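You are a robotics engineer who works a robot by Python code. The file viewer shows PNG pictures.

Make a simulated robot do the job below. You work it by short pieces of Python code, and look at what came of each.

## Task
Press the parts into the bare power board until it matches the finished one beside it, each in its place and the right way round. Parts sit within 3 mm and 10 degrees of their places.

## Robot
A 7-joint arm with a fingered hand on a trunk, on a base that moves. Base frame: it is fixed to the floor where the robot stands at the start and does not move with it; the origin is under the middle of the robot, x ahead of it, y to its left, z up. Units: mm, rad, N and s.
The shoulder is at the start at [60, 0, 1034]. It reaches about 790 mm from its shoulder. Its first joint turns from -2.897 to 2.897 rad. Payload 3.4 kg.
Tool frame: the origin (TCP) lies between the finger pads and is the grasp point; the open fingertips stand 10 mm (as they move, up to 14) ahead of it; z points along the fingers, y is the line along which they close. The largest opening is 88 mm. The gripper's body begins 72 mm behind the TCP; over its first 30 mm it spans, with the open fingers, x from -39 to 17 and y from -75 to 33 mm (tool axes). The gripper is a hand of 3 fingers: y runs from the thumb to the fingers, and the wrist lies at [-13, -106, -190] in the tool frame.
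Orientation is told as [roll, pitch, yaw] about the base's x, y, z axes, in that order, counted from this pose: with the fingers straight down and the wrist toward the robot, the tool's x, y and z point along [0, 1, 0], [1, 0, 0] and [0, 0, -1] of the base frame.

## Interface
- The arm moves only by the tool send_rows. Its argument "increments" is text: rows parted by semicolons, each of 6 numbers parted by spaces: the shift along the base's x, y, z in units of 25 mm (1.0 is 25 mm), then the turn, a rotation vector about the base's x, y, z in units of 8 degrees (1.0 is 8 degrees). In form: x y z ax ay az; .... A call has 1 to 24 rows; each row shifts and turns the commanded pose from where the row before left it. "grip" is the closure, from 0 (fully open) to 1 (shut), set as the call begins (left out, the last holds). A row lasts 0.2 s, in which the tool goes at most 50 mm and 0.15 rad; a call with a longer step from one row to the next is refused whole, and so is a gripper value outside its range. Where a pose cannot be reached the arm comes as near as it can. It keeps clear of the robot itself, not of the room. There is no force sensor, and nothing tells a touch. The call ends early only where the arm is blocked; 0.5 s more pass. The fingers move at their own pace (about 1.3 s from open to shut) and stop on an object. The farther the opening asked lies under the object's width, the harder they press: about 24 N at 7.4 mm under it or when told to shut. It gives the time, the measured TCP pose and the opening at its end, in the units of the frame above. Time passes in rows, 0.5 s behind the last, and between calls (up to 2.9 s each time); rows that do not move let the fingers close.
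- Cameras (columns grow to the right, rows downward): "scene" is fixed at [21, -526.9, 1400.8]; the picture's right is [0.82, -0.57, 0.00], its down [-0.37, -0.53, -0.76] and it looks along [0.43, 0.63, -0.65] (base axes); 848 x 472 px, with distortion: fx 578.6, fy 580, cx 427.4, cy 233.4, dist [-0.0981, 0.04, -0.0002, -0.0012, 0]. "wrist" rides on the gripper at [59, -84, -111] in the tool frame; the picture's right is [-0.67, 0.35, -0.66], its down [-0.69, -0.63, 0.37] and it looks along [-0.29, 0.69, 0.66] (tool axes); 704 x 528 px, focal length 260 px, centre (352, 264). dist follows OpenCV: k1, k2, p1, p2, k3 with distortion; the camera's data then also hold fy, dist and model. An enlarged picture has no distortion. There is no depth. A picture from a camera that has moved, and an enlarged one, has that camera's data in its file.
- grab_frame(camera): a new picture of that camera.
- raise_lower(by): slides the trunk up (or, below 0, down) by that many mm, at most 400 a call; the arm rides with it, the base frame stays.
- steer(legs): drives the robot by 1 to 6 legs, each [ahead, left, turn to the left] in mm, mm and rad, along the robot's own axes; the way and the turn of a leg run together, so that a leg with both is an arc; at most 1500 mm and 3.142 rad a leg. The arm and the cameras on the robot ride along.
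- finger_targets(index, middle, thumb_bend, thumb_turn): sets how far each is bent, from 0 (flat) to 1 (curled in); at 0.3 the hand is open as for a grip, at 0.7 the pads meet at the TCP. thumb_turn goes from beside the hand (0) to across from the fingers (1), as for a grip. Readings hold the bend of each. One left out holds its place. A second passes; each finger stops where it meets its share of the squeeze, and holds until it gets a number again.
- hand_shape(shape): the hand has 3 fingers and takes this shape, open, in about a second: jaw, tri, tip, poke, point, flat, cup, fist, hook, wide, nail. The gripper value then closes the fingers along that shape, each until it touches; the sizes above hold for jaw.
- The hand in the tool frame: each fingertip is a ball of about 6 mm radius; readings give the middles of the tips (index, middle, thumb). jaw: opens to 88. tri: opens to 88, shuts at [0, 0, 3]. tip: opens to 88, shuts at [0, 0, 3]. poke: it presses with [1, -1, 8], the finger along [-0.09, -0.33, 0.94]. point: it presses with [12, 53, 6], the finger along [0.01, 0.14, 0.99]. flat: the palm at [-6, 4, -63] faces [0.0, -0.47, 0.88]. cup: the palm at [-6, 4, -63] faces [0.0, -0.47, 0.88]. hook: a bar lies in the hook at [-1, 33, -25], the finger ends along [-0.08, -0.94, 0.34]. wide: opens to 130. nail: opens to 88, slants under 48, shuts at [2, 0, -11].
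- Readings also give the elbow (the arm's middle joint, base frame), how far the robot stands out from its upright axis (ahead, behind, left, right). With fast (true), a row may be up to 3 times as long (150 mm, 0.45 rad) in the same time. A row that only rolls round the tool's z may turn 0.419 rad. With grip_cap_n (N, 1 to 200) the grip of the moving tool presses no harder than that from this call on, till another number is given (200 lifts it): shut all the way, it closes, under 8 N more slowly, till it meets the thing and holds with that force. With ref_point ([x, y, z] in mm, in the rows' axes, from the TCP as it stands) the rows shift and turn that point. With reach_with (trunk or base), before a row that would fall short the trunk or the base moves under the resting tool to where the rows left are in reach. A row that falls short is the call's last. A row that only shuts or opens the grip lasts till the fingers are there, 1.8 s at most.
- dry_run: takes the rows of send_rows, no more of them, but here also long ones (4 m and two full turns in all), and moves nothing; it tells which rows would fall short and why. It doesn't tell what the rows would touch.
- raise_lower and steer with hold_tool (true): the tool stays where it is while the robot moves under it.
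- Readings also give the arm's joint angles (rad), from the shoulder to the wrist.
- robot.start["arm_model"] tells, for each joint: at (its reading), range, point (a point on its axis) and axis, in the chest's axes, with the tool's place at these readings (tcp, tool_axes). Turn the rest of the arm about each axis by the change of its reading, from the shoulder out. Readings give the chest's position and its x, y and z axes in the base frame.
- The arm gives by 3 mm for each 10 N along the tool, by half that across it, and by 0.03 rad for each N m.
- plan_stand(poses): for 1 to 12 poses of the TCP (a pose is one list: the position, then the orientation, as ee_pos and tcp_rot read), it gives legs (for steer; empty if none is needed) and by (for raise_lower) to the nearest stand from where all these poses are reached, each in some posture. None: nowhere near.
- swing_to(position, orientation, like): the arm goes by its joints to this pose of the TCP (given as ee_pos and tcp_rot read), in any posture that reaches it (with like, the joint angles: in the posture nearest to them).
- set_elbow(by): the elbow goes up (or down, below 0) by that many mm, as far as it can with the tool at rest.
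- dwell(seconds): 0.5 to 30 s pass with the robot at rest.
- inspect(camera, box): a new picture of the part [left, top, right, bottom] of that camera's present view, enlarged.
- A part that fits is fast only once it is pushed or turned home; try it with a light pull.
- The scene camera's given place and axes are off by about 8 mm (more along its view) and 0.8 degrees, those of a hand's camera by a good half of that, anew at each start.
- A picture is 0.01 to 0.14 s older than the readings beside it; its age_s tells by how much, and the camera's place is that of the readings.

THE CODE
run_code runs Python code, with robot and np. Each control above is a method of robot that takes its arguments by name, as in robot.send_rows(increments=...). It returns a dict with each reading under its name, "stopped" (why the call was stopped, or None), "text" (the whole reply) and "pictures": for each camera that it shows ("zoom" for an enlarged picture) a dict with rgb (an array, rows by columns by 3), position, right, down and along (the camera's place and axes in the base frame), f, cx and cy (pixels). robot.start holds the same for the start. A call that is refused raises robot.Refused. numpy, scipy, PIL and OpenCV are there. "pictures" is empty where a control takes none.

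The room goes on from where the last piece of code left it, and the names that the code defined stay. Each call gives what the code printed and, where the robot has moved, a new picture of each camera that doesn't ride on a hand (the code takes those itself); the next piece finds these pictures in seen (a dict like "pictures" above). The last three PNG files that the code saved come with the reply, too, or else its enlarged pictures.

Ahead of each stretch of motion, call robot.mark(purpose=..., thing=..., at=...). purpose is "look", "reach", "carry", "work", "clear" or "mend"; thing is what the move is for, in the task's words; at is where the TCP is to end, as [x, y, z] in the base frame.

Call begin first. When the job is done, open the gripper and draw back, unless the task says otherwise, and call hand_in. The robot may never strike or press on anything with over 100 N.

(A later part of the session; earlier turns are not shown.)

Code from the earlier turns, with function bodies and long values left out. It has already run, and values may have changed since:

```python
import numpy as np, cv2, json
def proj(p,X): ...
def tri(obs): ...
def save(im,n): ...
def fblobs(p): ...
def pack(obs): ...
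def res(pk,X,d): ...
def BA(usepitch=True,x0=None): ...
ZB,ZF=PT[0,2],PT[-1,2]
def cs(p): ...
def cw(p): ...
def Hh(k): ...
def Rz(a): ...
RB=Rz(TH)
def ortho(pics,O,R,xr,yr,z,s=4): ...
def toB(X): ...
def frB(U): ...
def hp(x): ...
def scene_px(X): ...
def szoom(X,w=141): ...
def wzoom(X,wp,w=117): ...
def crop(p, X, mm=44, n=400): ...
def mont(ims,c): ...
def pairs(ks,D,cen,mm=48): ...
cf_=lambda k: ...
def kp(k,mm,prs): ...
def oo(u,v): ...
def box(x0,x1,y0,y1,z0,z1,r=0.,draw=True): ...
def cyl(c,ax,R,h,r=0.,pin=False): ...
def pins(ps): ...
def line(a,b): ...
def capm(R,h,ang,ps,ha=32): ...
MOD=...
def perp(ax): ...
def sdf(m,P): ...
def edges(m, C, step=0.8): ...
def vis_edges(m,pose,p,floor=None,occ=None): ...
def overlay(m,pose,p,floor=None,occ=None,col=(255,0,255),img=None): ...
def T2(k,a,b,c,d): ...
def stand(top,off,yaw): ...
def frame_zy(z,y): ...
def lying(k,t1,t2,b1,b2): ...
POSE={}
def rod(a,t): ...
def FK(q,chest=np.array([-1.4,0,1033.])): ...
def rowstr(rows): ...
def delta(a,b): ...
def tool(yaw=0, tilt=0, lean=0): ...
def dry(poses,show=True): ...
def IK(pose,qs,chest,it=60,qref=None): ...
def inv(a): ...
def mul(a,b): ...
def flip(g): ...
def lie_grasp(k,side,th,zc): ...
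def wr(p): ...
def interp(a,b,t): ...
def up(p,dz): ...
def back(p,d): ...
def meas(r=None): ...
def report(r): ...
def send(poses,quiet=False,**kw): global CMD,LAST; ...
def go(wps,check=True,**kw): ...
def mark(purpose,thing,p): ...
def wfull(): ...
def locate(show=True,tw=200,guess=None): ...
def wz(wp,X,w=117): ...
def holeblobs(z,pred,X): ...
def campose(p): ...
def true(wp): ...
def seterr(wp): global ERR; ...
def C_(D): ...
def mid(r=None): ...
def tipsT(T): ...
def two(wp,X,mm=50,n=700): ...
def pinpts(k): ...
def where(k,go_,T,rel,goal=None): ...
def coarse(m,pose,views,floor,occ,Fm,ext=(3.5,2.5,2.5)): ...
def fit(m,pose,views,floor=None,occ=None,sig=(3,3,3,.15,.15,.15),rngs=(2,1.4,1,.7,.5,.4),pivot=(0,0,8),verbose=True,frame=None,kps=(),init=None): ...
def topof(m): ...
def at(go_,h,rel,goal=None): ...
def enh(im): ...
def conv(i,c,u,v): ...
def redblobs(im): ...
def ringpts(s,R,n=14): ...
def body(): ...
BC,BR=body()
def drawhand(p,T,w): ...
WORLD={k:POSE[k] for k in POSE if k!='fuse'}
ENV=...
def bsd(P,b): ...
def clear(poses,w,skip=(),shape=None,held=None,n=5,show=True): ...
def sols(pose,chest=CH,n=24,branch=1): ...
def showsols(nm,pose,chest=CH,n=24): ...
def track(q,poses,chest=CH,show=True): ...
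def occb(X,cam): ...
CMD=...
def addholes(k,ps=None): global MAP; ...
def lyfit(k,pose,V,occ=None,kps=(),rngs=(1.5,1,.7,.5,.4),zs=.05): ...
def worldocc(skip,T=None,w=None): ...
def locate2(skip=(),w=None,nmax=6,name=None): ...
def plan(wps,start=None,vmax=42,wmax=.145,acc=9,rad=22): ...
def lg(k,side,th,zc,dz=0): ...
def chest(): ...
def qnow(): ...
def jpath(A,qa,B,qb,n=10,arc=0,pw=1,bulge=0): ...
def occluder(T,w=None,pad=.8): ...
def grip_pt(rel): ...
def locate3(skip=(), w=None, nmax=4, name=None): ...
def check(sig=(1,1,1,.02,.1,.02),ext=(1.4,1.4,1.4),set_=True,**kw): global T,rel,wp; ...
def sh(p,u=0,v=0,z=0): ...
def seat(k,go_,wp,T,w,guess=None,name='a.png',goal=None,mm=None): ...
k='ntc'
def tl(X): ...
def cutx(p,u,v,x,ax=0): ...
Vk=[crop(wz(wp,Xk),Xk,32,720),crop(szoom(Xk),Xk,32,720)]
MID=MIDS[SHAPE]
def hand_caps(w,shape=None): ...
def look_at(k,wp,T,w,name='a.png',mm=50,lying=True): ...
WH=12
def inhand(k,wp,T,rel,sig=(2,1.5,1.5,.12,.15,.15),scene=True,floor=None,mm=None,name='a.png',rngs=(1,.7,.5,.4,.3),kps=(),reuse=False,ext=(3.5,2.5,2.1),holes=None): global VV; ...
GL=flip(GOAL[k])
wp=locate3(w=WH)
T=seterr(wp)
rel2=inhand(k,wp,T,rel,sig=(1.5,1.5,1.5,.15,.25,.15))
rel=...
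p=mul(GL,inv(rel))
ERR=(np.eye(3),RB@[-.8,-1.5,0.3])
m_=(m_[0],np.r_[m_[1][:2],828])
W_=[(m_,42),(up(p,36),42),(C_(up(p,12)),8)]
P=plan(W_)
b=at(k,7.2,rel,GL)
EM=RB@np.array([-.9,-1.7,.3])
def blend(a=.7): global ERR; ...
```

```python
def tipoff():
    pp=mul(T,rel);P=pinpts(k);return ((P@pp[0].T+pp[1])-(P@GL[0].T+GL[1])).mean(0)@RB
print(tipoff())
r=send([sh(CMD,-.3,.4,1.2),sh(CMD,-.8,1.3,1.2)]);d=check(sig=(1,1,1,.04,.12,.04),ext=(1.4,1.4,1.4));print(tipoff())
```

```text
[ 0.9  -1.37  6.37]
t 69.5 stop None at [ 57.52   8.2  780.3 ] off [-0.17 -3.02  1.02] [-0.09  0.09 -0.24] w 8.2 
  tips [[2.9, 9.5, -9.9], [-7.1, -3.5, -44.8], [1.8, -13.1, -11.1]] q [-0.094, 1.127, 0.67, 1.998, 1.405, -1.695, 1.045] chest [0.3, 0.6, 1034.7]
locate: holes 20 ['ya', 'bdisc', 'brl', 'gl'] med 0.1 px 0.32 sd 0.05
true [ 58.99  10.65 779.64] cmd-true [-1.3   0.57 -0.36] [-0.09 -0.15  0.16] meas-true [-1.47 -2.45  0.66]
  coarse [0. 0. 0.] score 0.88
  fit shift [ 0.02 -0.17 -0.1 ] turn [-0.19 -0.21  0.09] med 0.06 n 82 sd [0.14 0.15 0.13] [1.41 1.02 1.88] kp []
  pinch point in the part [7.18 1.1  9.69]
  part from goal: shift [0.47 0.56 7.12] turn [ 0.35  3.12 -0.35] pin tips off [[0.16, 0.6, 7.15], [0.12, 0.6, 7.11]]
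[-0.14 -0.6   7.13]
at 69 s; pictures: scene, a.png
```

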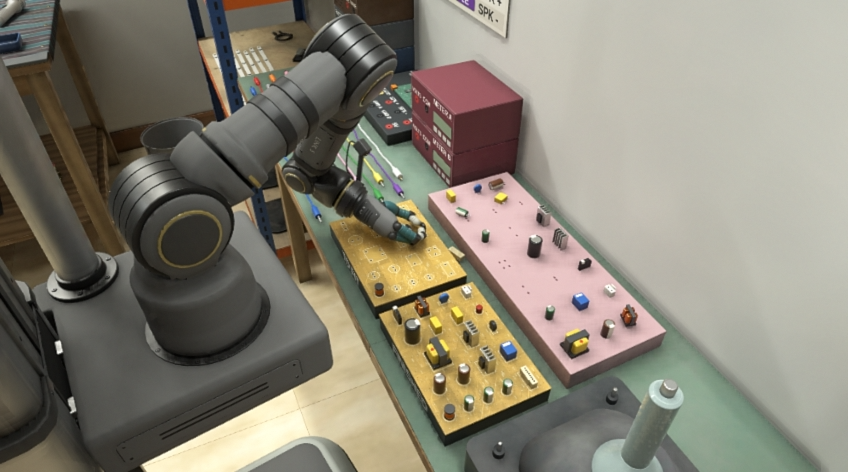

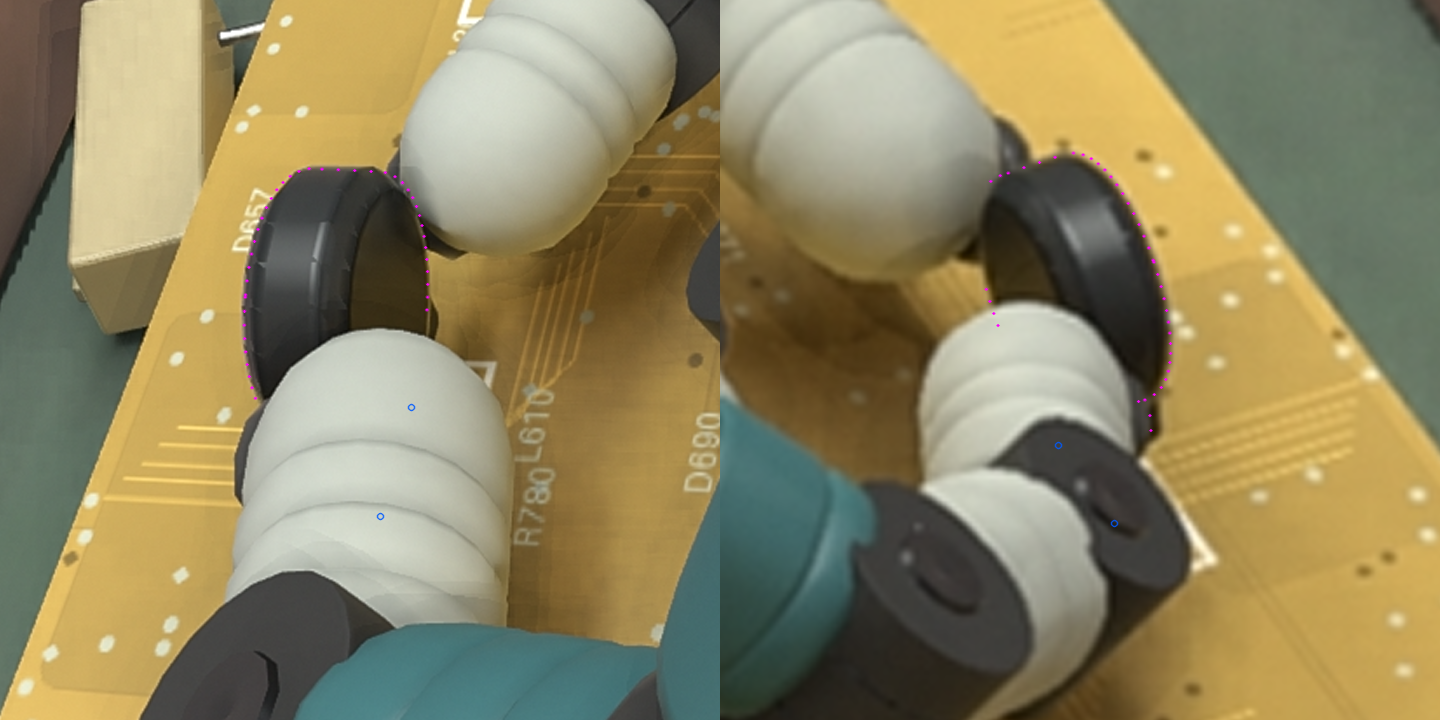

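```python
r=send([sh(CMD,.1,.7,-.7),sh(CMD,.1,.8,-2.4)]);d=check(sig=(1,1,1,.04,.12,.04),ext=(1.4,1.4,1.4));print(tipoff())
```

```text
t 70.1 stop None at [ 58.39  12.38 778.9 ] off [0.6  0.37 2.02] [-0.09  0.09 -0.24] w 8.2 
  tips [[2.9, 9.5, -9.9], [-7.1, -3.5, -44.8], [1.8, -13.1, -11.1]] q [-0.101, 1.134, 0.67, 1.986, 1.407, -1.696, 1.044] chest [0.3, 0.6, 1034.7]
locate: holes 27 ['ya', 'bdisc', 'brl', 'gl'] med 0.11 px 0.31 sd 0.04
true [ 58.98  13.16 778.36] cmd-true [-1.2  -1.14 -1.48] [-0.07 -0.11  0.19] meas-true [-0.59 -0.78  0.54]
  coarse [0.35 0.   0.  ] score 0.9
  fit shift [0.35 0.22 0.09] turn [ 0.08  1.67 -0.5 ] med 0.05 n 91 sd [0.13 0.14 0.12] [1.33 0.94 1.76] kp []
  pinch point in the part [7.42 0.84 9.47]
  part from goal: shift [-0.02 -1.63  6.3 ] turn [ 0.94  4.79 -0.1 ] pin tips off [[-0.51, -1.53, 6.38], [-0.53, -1.53, 6.26]]
[0.52 1.53 6.32]
at 70 s; pictures: scene, a.png
```

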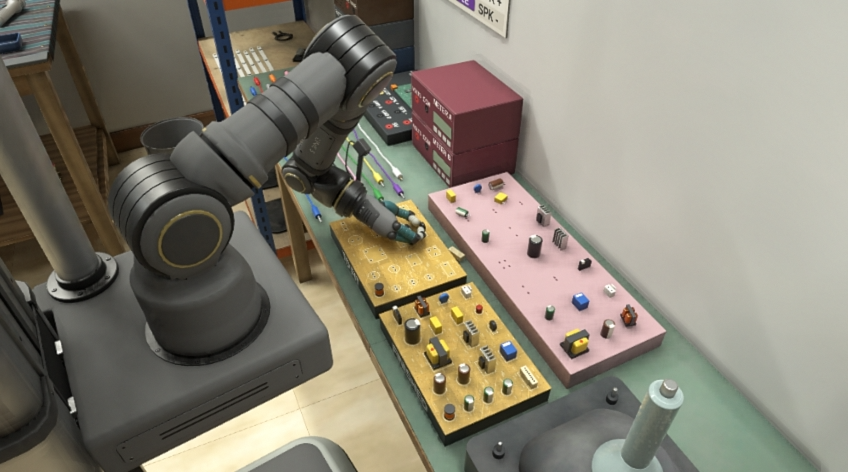

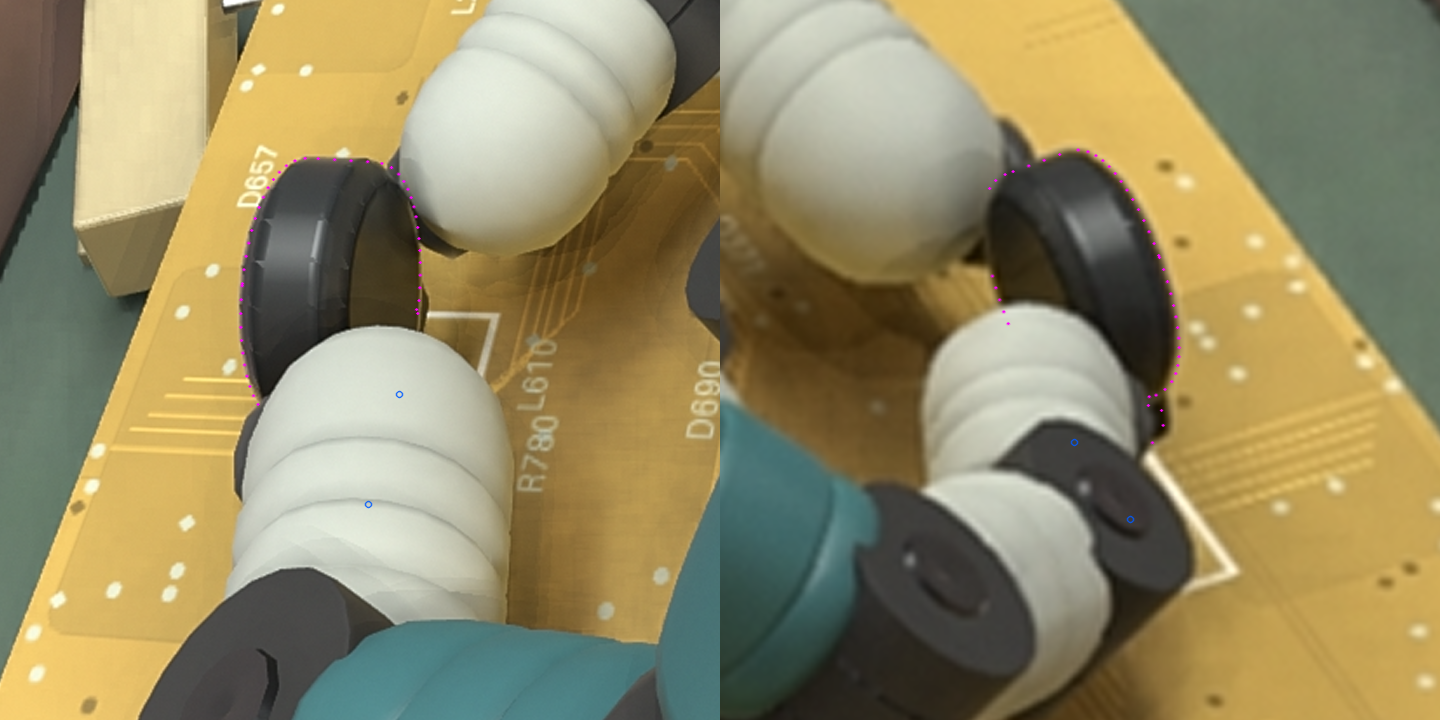

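```python
r=send([sh(CMD,-.2,-.7,.4),sh(CMD,-.4,-1.5,.3)]);d=check(sig=(1,1,1,.04,.12,.04),ext=(1.4,1.4,1.4));print(tipoff())
```

```text
t 70.7 stop None at [ 56.73   9.4  778.6 ] off [-0.66 -1.12  1.42] [ 0.09  0.13 -0.18] w 8.1 
  tips [[2.9, 9.5, -9.9], [-7.1, -3.5, -44.8], [1.8, -13.1, -11.1]] q [-0.098, 1.131, 0.67, 1.993, 1.407, -1.695, 1.045] chest [0.3, 0.6, 1034.7]
locate: holes 26 ['ya', 'bdisc', 'brl', 'gl'] med 0.11 px 0.33 sd 0.04
true [ 58.4   12.24 778.28] cmd-true [-1.01 -1.73 -1.1 ] [-0.07 -0.16  0.16] meas-true [-1.67 -2.85  0.32]
  coarse [0.35 0.   0.  ] score 0.91
  fit shift [ 0.23 -0.03 -0.09] turn [ 0.23  1.76 -0.21] med 0.04 n 93 sd [0.12 0.14 0.12] [1.44 0.95 1.84] kp []
  pinch point in the part [7.49 0.85 9.24]
  part from goal: shift [ 0.26 -0.72  6.71] turn [1.22 6.49 0.17] pin tips off [[-0.42, -0.59, 6.83], [-0.41, -0.59, 6.67]]
[0.41 0.59 6.75]
at 71 s; pictures: scene, a.png
```

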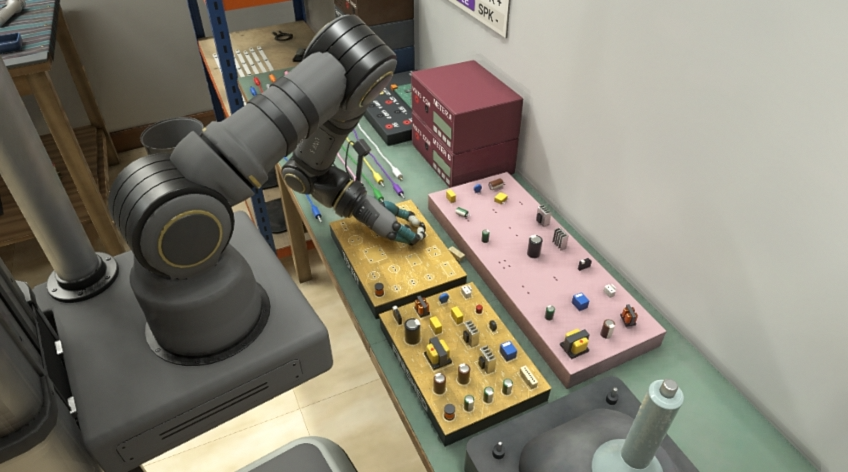

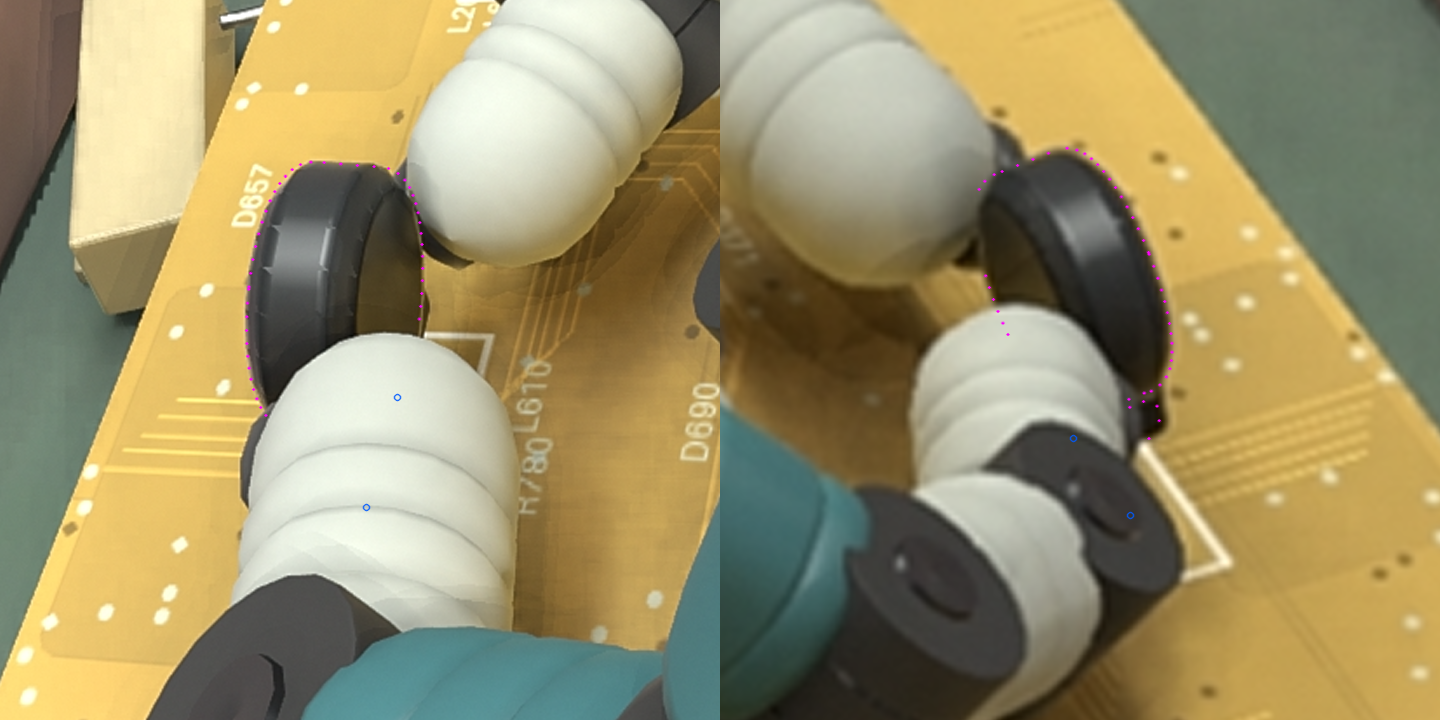

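```python
pp=mul(T,rel);X=pp[1]+pp[0][:,2]*4;V2=[crop(wz(wp,X),X,26,800),crop(szoom(X),X,26,800)]
def full(c,ps,m):
    im=overlay(m,ps,c,img=enh(c['rgb']))
    for s in m:
        if s['t']=='box':
            for a in(0,1):
                for b in(0,1):
                    for e in(0,1):
                        P=np.array([[s['lo'],s['hi']][a][0],[s['lo'],s['hi']][b][1],[s['lo'],s['hi']][e][2]]);u,v=proj(c,ps[0]@P+ps[1])[0];cv2.putText(im,'%d%d%d'%(a,b,e),(int(u),int(v)),0,.45,(0,255,255),1)
    for u,v in proj(c,pinpts(k)*[1,1,0]@GL[0].T+GL[1]): cv2.circle(im,(int(u),int(v)),6,(0,255,0),1)
    return im
save(np.hstack([full(c,pp,MOD[k]) for c in V2]),'a.png');save(np.hstack([enh(enh(c['rgb'])) for c in V2]),'b.png')
```

```text
at 71 s; pictures: a.png, b.png
```

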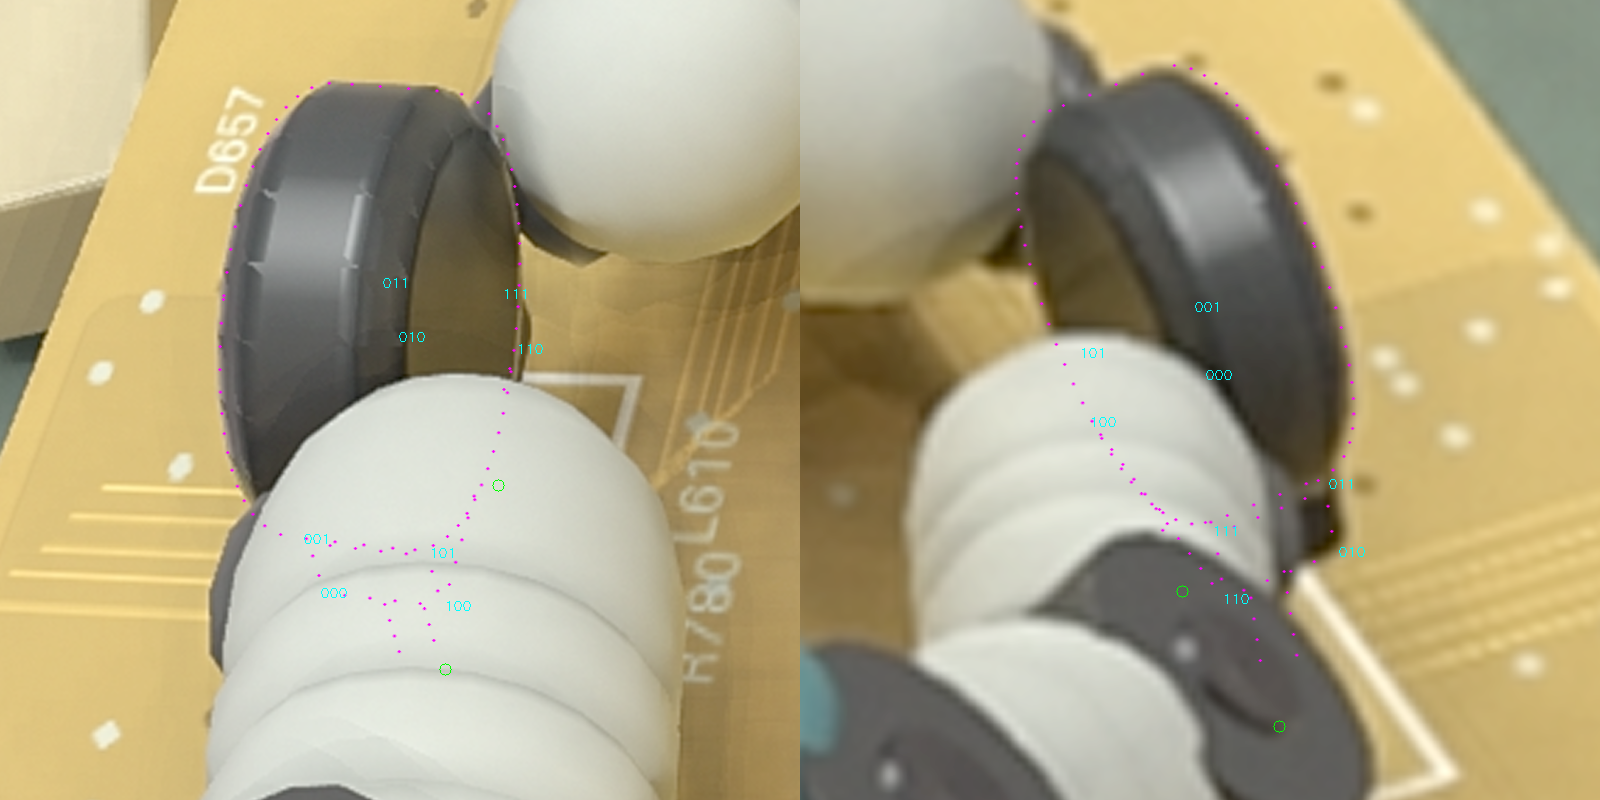

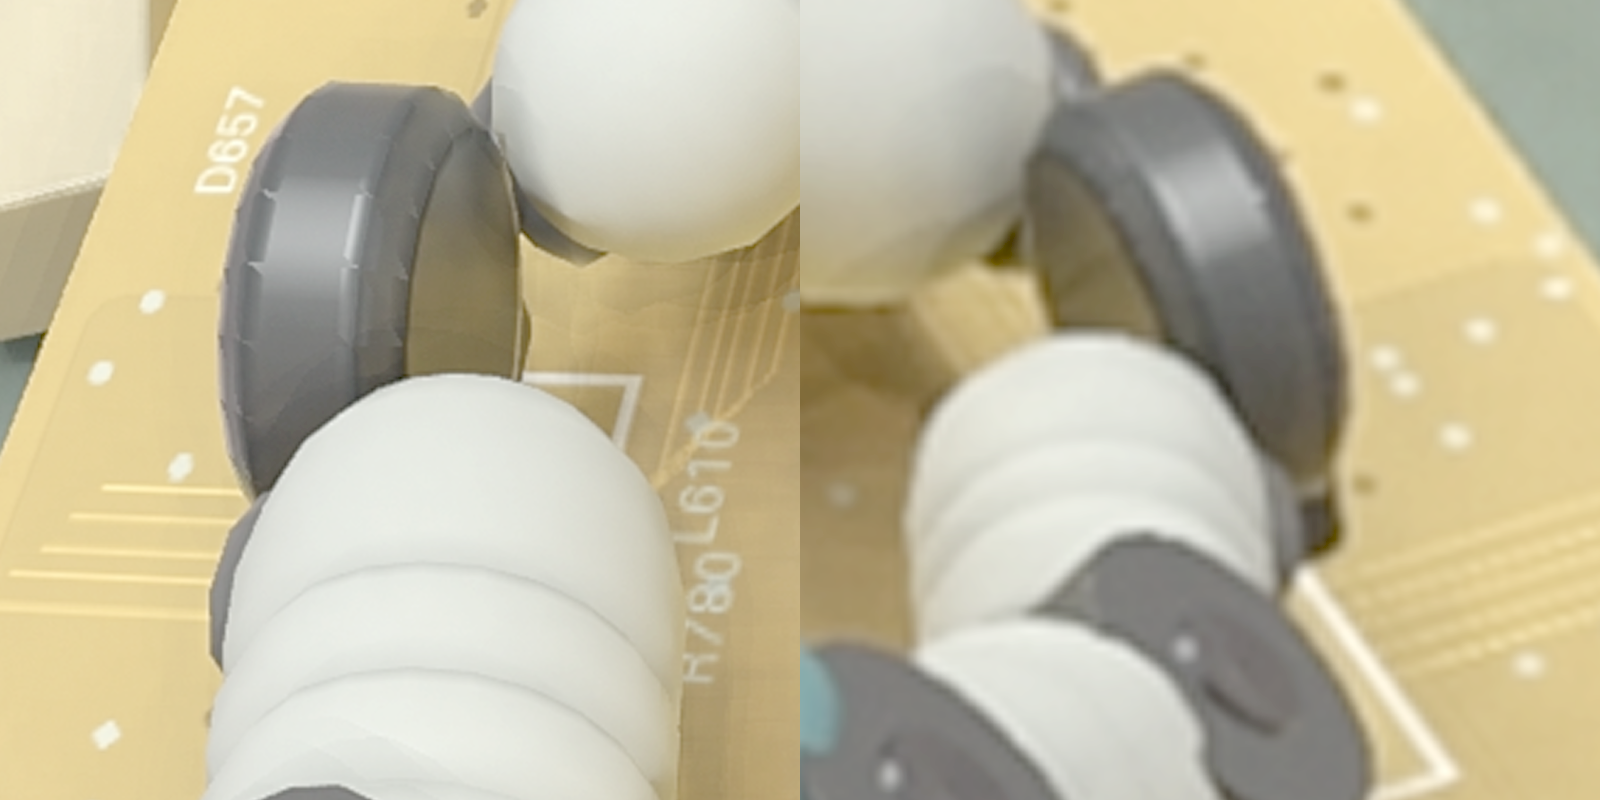

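```python
kp_=[(0,(0,3.75,-6),508,458),(0,(0,-3.75,-6),431,588),(1,(0,3.75,-6),621,458),(1,(0,-3.75,-6),505,528),(1,(0,3.75,0),522,390),(1,(0,-3.75,0),400,461)]
q=fit(MOD[k][:1]+MOD[k][2:],POSE[k],Vk,sig=(1,1,1,.1,.1,.1),rngs=(.7,.5,.4),kps=kp_)
for a,b in(((499,347),(539,345)),((400,518),(393,430)),((311,513),(380,505))):
    X,e=tri([(Vk[0],*a),(Vk[1],*b)]);print((X-q[1])@q[0],e)
for a,b in(((508,458),(621,458)),((431,588),(505,528))):
    X,e=tri([(Vk[0],*a),(Vk[1],*b)]);print('tip',(X-q[1])@q[0],e)
for R_,zc,th,rr in((7.15,8.6,6,1.1),(7.2,8.4,6,1.4),(7.25,8.3,5.8,1.4),(7.25,8.6,6,1.6),(7.0,8.5,6,1.2),(7.3,8.5,5.6,1.3)):
    m_=[cyl([-th/2,0,zc],[1,0,0],R_,th,r=rr)];print(R_,zc,th,rr,end='');fit(m_,q,Vk+[crop(p_,cf_('ntc'),30) for p_ in()],sig=(1,1,1,.1,.1,.1),rngs=(.5,.4,.3),kps=kp_,pivot=(0,0,8.5))
```

```text
fit shift [-0.03  0.02  0.03] turn [ 0.79 -2.3   1.08] med 0.15 n 172 sd [0.08 0.05 0.1 ] [0.56 0.79 0.43] kp [-0.01  0.01  0.08 -0.01 -0.03  0.04 -0.08 -0.03 -0.05  0.12  0.17 -0.01]
[1.99 5.03 0.3 ] [0.1, 0.1]
[ 2.09 -4.62  0.14] [0.0, 0.0]
[-2.51 -4.74  0.39] [0.2, 0.2]
tip [ 0.02  3.77 -6.  ] [0.0, 0.0]
tip [-0.08 -3.71 -6.04] [0.1, 0.1]
7.15 8.6 6 1.1  fit shift [-0.03  0.    0.17] turn [ 0.76 -0.12  0.12] med 0.14 n 134 sd [0.08 0.05 0.11] [0.58 0.89 0.44] kp [-0.01 -0.    0.06 -0.01 -0.03  0.04 -0.08 -0.   -0.06  0.06  0.17 -0.04]
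7.2 8.4 6 1.4  fit shift [-0.    0.03  0.02] turn [ 0.13 -0.08  0.03] med 0.09 n 137 sd [0.08 0.05 0.09] [0.47 0.82 0.44] kp [-0.02 -0.02  0.05 -0.04 -0.05  0.02 -0.1  -0.03 -0.07  0.1   0.15 -0.03]
7.25 8.3 5.8 1.4  fit shift [-0.    0.05  0.02] turn [ 0.16 -0.27  0.04] med 0.08 n 135 sd [0.09 0.05 0.08] [0.45 0.79 0.44] kp [-0.02 -0.04  0.04 -0.05 -0.06  0.01 -0.11 -0.03 -0.08  0.08  0.13 -0.03]
7.25 8.6 6 1.6  fit shift [ 0.02 -0.    0.05] turn [ 0.23 -0.37 -0.06] med 0.07 n 131 sd [0.08 0.05 0.09] [0.5  0.81 0.42] kp [ 0.02  0.01  0.05 -0.01 -0.02  0.03 -0.08 -0.01 -0.03  0.09  0.17 -0.01]
7.0 8.5 6 1.2  fit shift [-0.07  0.01  0.08] turn [ 0.32 -0.29  0.28] med 0.07 n 131 sd [0.09 0.05 0.09] [0.49 0.81 0.45] kp [-0.   -0.01  0.06 -0.01 -0.05  0.01 -0.08 -0.01 -0.09  0.08  0.15 -0.01]
7.3 8.5 5.6 1.3  fit shift [0.04 0.02 0.04] turn [ 0.23 -0.21 -0.12] med 0.06 n 134 sd [0.08 0.05 0.08] [0.46 0.77 0.42] kp [-0.    0.    0.05 -0.03 -0.03  0.03 -0.09 -0.02 -0.04  0.09  0.16 -0.03]
at 71 s; pictures: none, as the robot has not moved
```

```python
MOD['ntc']=[cyl([-3,0,8.5],[1,0,0],7.2,6,r=1.5),box(-2.35,2.35,-4.95,4.95,0,3,.35)]+pins([(0,3.75),(0,-3.75)])
oc=occluder(T)
ps=fit(MOD[k],pp,V2,occ=oc,sig=(1,1,1,.2,.1,.1),frame=pp[0],pivot=(0,0,8.5),rngs=(.5,.4,.3),kps=[(0,(2.25,4.85,.15),532,333),(1,(-2.25,4.85,.15),542,549)])
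rel=mul(inv(T),ps);where(k,None,T,rel,GL);print(tipoff());grip_pt(rel)
save(np.hstack([full(c,ps,MOD[k]) for c in V2]),'a.png')
```

```text
fit shift [-0.    0.    0.09] turn [ 4.61 -1.58 -0.39] med 0.05 n 96 sd [0.05 0.1  0.1 ] [0.99 0.6  0.83] kp [-0.15 -0.04 -0.09  0.09]
  part from goal: shift [ 0.51 -0.03  6.82] turn [ 5.8   4.91 -0.51] pin tips off [[0.05, 0.56, 7.25], [-0.05, 0.59, 6.49]]
[ 0.   -0.57  6.87]
  pinch point in the part [7.51 0.94 8.87]
at 71 s; pictures: a.png
```

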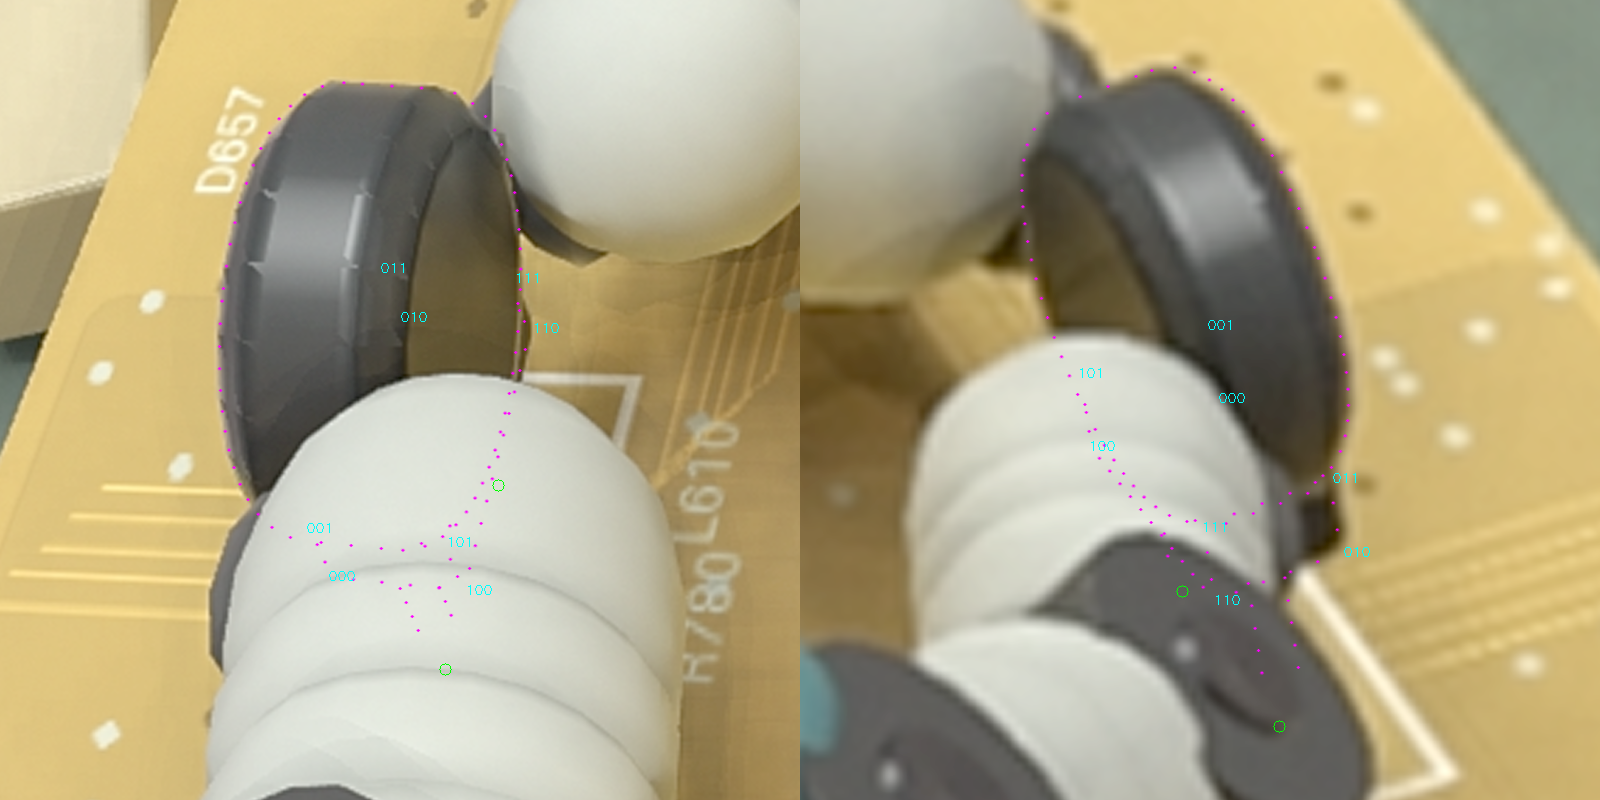

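```python
clear(mul(up(GL,2),inv(rel)),WH);blend(.6)
b=at(k,7.6,rel,GL);r=send([up(interp(CMD,b,.5),.5),b]);d=check(sig=(1,1,1,.02,.06,.02),ext=(1.4,1.4,1.4));print(tipoff())
```

```text
clear [('board', (-0.0, 'f', 0)), ('bench', (30.0, 'f', 0)), ('bcon', (46.4, 'f', 0)), ('foam', (53.3, 'f', 0)), ('leads', (65.6, 'b', 0))]
t 71.6 stop None at [ 57.47  11.13 780.  ] off [-0.55  0.72  1.58] [-0.06 -0.07 -0.03] w 8.1 
  tips [[2.9, 9.5, -9.9], [-7.1, -3.5, -44.8], [1.8, -13.1, -11.1]] q [-0.005, 1.058, 0.73, 2.059, 1.414, -1.58, 1.0] chest [0.3, 0.5, 1034.7]
locate: holes 27 ['ya', 'bdisc', 'brl', 'gl'] med 0.12 px 0.36 sd 0.04
true [ 58.97  12.43 779.65] cmd-true [-0.95 -2.02 -1.22] [ 0.01  0.   -0.03] meas-true [-1.5  -1.3   0.35]
  coarse [0. 0. 0.] score 0.88
  fit shift [-0.06  0.1   0.16] turn [-0.2  -0.82 -0.01] med 0.05 n 90 sd [0.12 0.12 0.12] [0.86 0.92 1.  ] kp []
  pinch point in the part [7.59 0.85 9.03]
  part from goal: shift [ 0.06 -0.19  8.01] turn [ 0.11 -0.68  0.14] pin tips off [[0.12, -0.18, 8.02], [0.14, -0.18, 8.0]]
[-0.13  0.18  8.01]
at 72 s; pictures: scene, a.png
```

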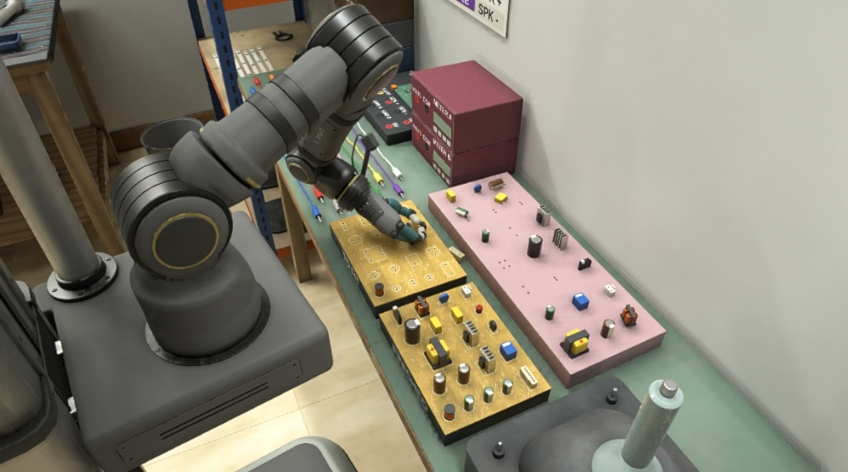

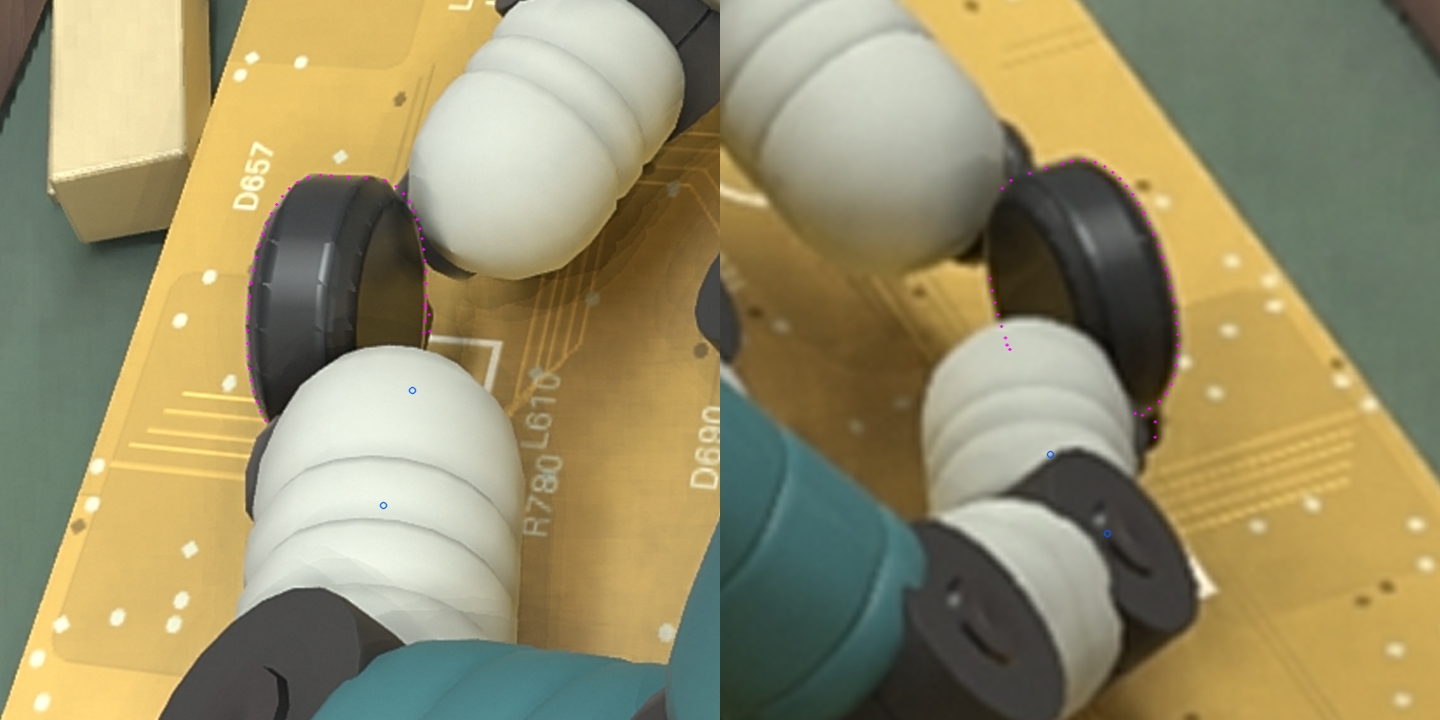

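```python
r=send([sh(CMD,0,0,-1.5),sh(CMD,0,0,-3.2)]);d=check(sig=(1,1,1,.03,.1,.04),ext=(1.4,1.4,1.4));print(tipoff())
```

```text
t 72.3 stop None at [ 57.8   10.98 776.8 ] off [-0.22  0.57  1.58] [-0.18 -0.11 -0.03] w 8.1 
  tips [[3.3, 8.0, -9.8], [-7.1, -3.5, -44.8], [2.4, -11.8, -11.5]] q [-0.01, 1.07, 0.723, 2.053, 1.408, -1.58, 1.007] chest [0.2, 0.5, 1034.7]
locate: holes 30 ['ya', 'bdisc', 'brl', 'gl'] med 0.12 px 0.35 sd 0.04
true [ 58.51  12.15 776.38] cmd-true [-0.49 -1.74 -1.16] [0.02 0.03 0.01] meas-true [-0.71 -1.18  0.42]
  coarse [0.7 0.  0. ] score 0.88
  fit shift [ 0.93 -0.08 -0.1 ] turn [-0.33  1.02  0.28] med 0.04 n 99 sd [0.11 0.13 0.11] [1.13 0.83 1.56] kp []
  pinch point in the part [8.06 0.77 8.21]
  part from goal: shift [-0.1   0.24  5.68] turn [ 0.19  0.31 -0.46] pin tips off [[-0.1, 0.26, 5.7], [-0.16, 0.26, 5.67]]
[ 0.13 -0.26  5.68]
at 72 s; pictures: scene, a.png
```

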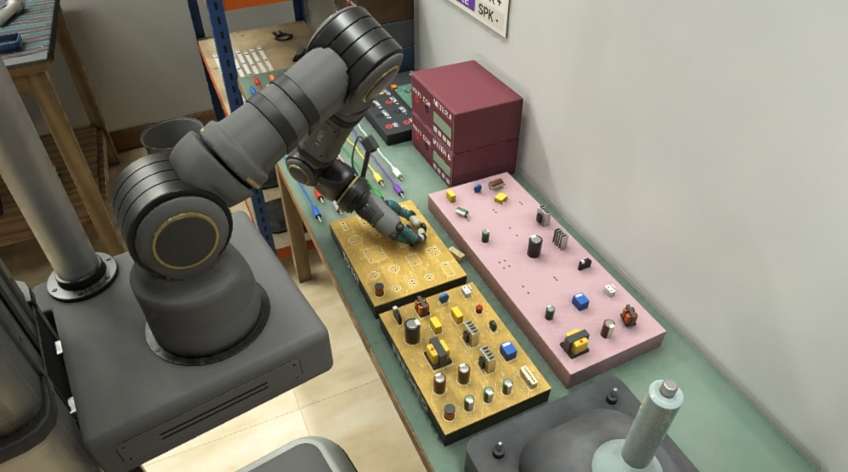

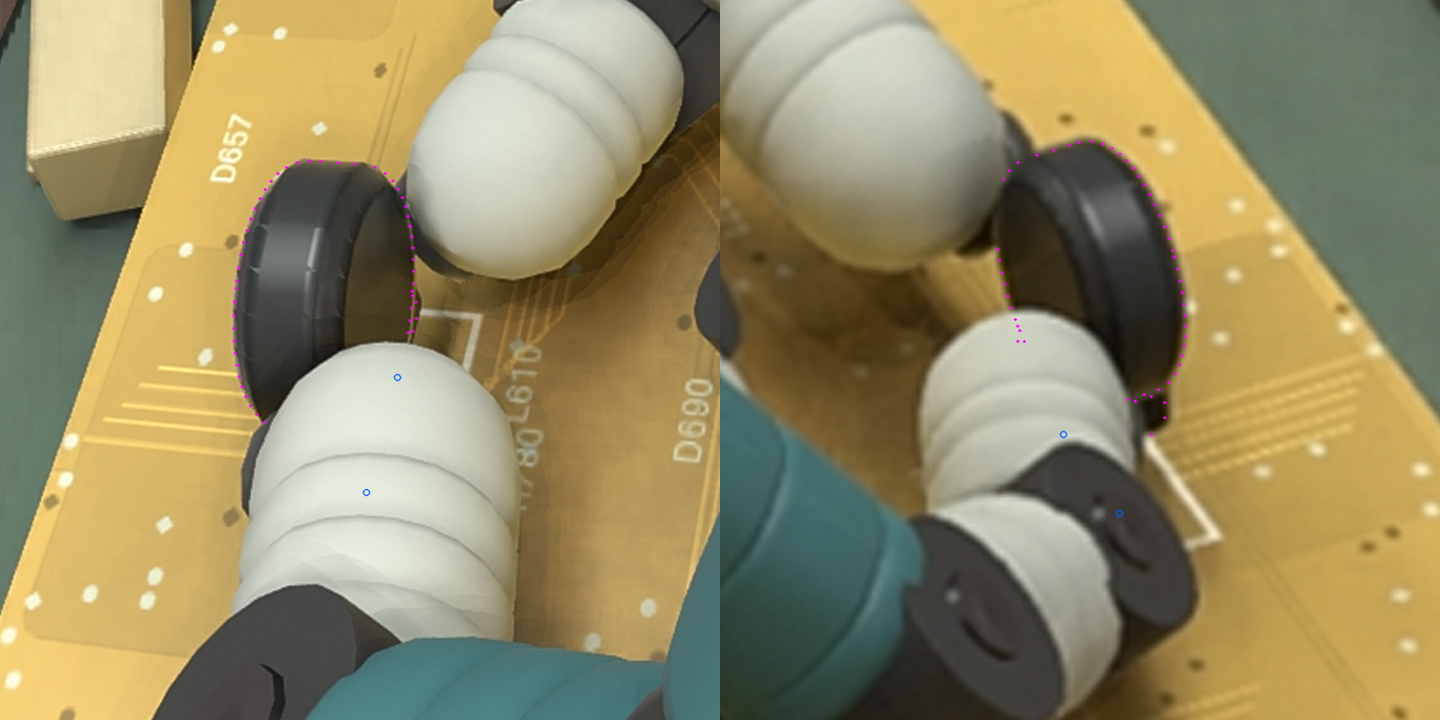

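```python
r=send([sh(CMD,.3,0,0),sh(CMD,.5,0,-1),sh(CMD,.7,0,-2.2)],grip=1.0,grip_cap_n=9);d=check(sig=(1,1,1,.04,.1,.05),ext=(2.1,1.4,2.1));print(tipoff())
```

```text
t 73.5 stop None at [ 57.67  11.16 775.  ] off [-1.05  0.75  1.98] [-0.18 -0.11 -0.03] w 1.7 
  tips [[4.2, 3.7, -11.9], [-6.9, -3.2, -42.8], [1.8, -7.6, -11.6]] q [-0.012, 1.073, 0.717, 2.049, 1.405, -1.578, 1.007] chest [0.3, 0.5, 1034.7]
locate: holes 28 ['ya', 'bdisc', 'brl', 'gl'] med 0.12 px 0.39 sd 0.04
true [ 59.59  12.33 774.24] cmd-true [-0.87 -1.92 -1.21] [ 0.03  0.01 -0.01] meas-true [-1.92 -1.17  0.76]
  coarse [-1.05  1.4   0.7 ] score 0.21
  fit shift [-0.57  1.73  0.04] turn [-0.62 -1.76  0.75] med 0.09 n 44 sd [0.23 0.2  0.25] [1.87 2.08 2.46] kp []
  pinch point in the part [ 7.61 -0.85  8.91]
  part from goal: shift [-0.42  1.71  2.6 ] turn [-0.24 -1.54 -1.15] pin tips off [[-0.19, 1.68, 2.58], [-0.34, 1.68, 2.61]]
[ 0.26 -1.68  2.6 ]
at 74 s; pictures: scene, a.png
```

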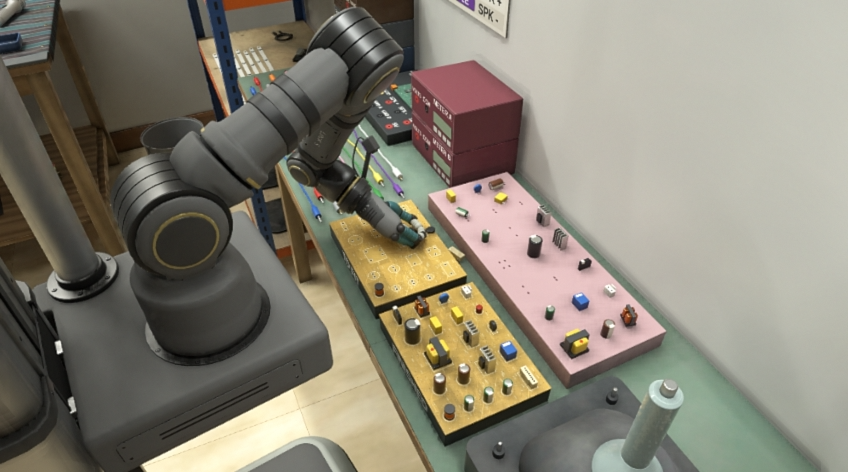

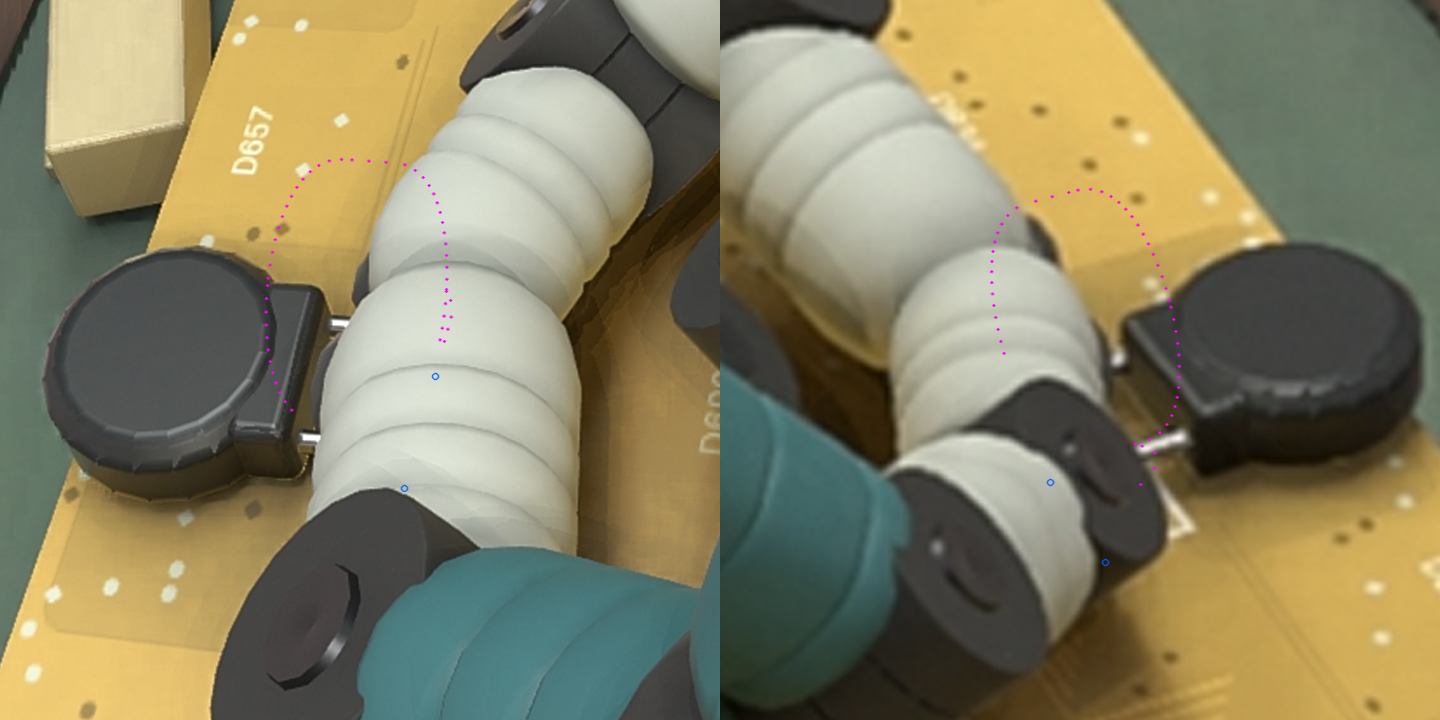

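```python
t=tri([(VV[0],158,352),(VV[1],580,318)]);print(toB(t[0]),t[1])
R=frame_zy(RB@np.array([1.,0,0]),RB@np.array([0,-1.,0]));print(R[:,0]);pn=(R,t[0]-R@[3*np.sign(R[2,0]),0,8.5])
X=pn[1]+R[:,2]*6;Vk2=[crop(wz(wp,X),X,36,720),crop(szoom(X),X,36,720)];oc=occluder(T,0)
pn=fit(MOD[k],pn,Vk2,occ=oc,sig=(1,1,1,.1,.1,.15),rngs=(1.5,1,.7,.5,.4));print(toB(pn[1]),pn[0].T@RB)
save(np.hstack([overlay(MOD[k],pn,c,occ=oc) for c in Vk2]),'a.png');POSE[k]=WORLD[k]=pn
for th in(20,22,25,28):
    g=lie_grasp(k,1,th,10.2);g=(g[0],np.r_[g[1][:2],ZB+6.8]-g[0]@MID);print(th,-g[0][:,1]@RB);clear(g,24,skip=[k],n=4)
    p=mul(up(GL,4),mul(inv(pn),g));C,Rr=BC,BR;print('   body over board',(bsd(toB(C@p[0].T+p[1]),ENV['board'])-Rr).min().round(1),-p[0][:,2]@RB)
```

```text
[ 72.48  12.1  775.83] [0.3, 0.3]
[0. 0. 1.]
  fit shift [-0.35 -0.02  0.8 ] turn [-1.72  1.8   0.86] med 0.1 n 171 sd [0.06 0.07 0.08] [1.12 0.73 0.73] kp []
[ 63.63  11.91 773.85] [[ 0.03  0.03  1.  ]
 [ 0.02 -1.    0.03]
 [ 1.    0.01 -0.03]]
20 [-0.01  1.    0.  ]
  clear [('board', (0.8, 'f', 0)), ('meter', (6.3, 'b', 0)), ('bcon', (25.4, 'f', 0)), ('foam', (27.1, 'f', 0))]
   body over board -7.3 [-0.95 -0.03  0.32]
22 [-0.01  1.    0.  ]
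  clear [('board', (0.8, 'f', 0)), ('meter', (4.6, 'b', 0)), ('bcon', (25.3, 'f', 0)), ('foam', (26.5, 'f', 0))]
   body over board -3.5 [-0.94 -0.03  0.35]
25 [-0.01  1.    0.  ]
  clear [('meter', (-4.1, 'b', 0)), ('board', (0.8, 'f', 0)), ('bcon', (25.1, 'f', 0)), ('foam', (25.7, 'f', 0))]
   body over board 1.8 [-0.92 -0.03  0.4 ]
28 [-0.01  1.    0.  ]
  clear [('meter', (-12.7, 'b', 0)), ('board', (0.8, 'f', 0)), ('foam', (24.7, 'f', 0)), ('bcon', (25.0, 'f', 0))]
   body over board 7.1 [-0.89 -0.03  0.45]
at 74 s; pictures: a.png
```

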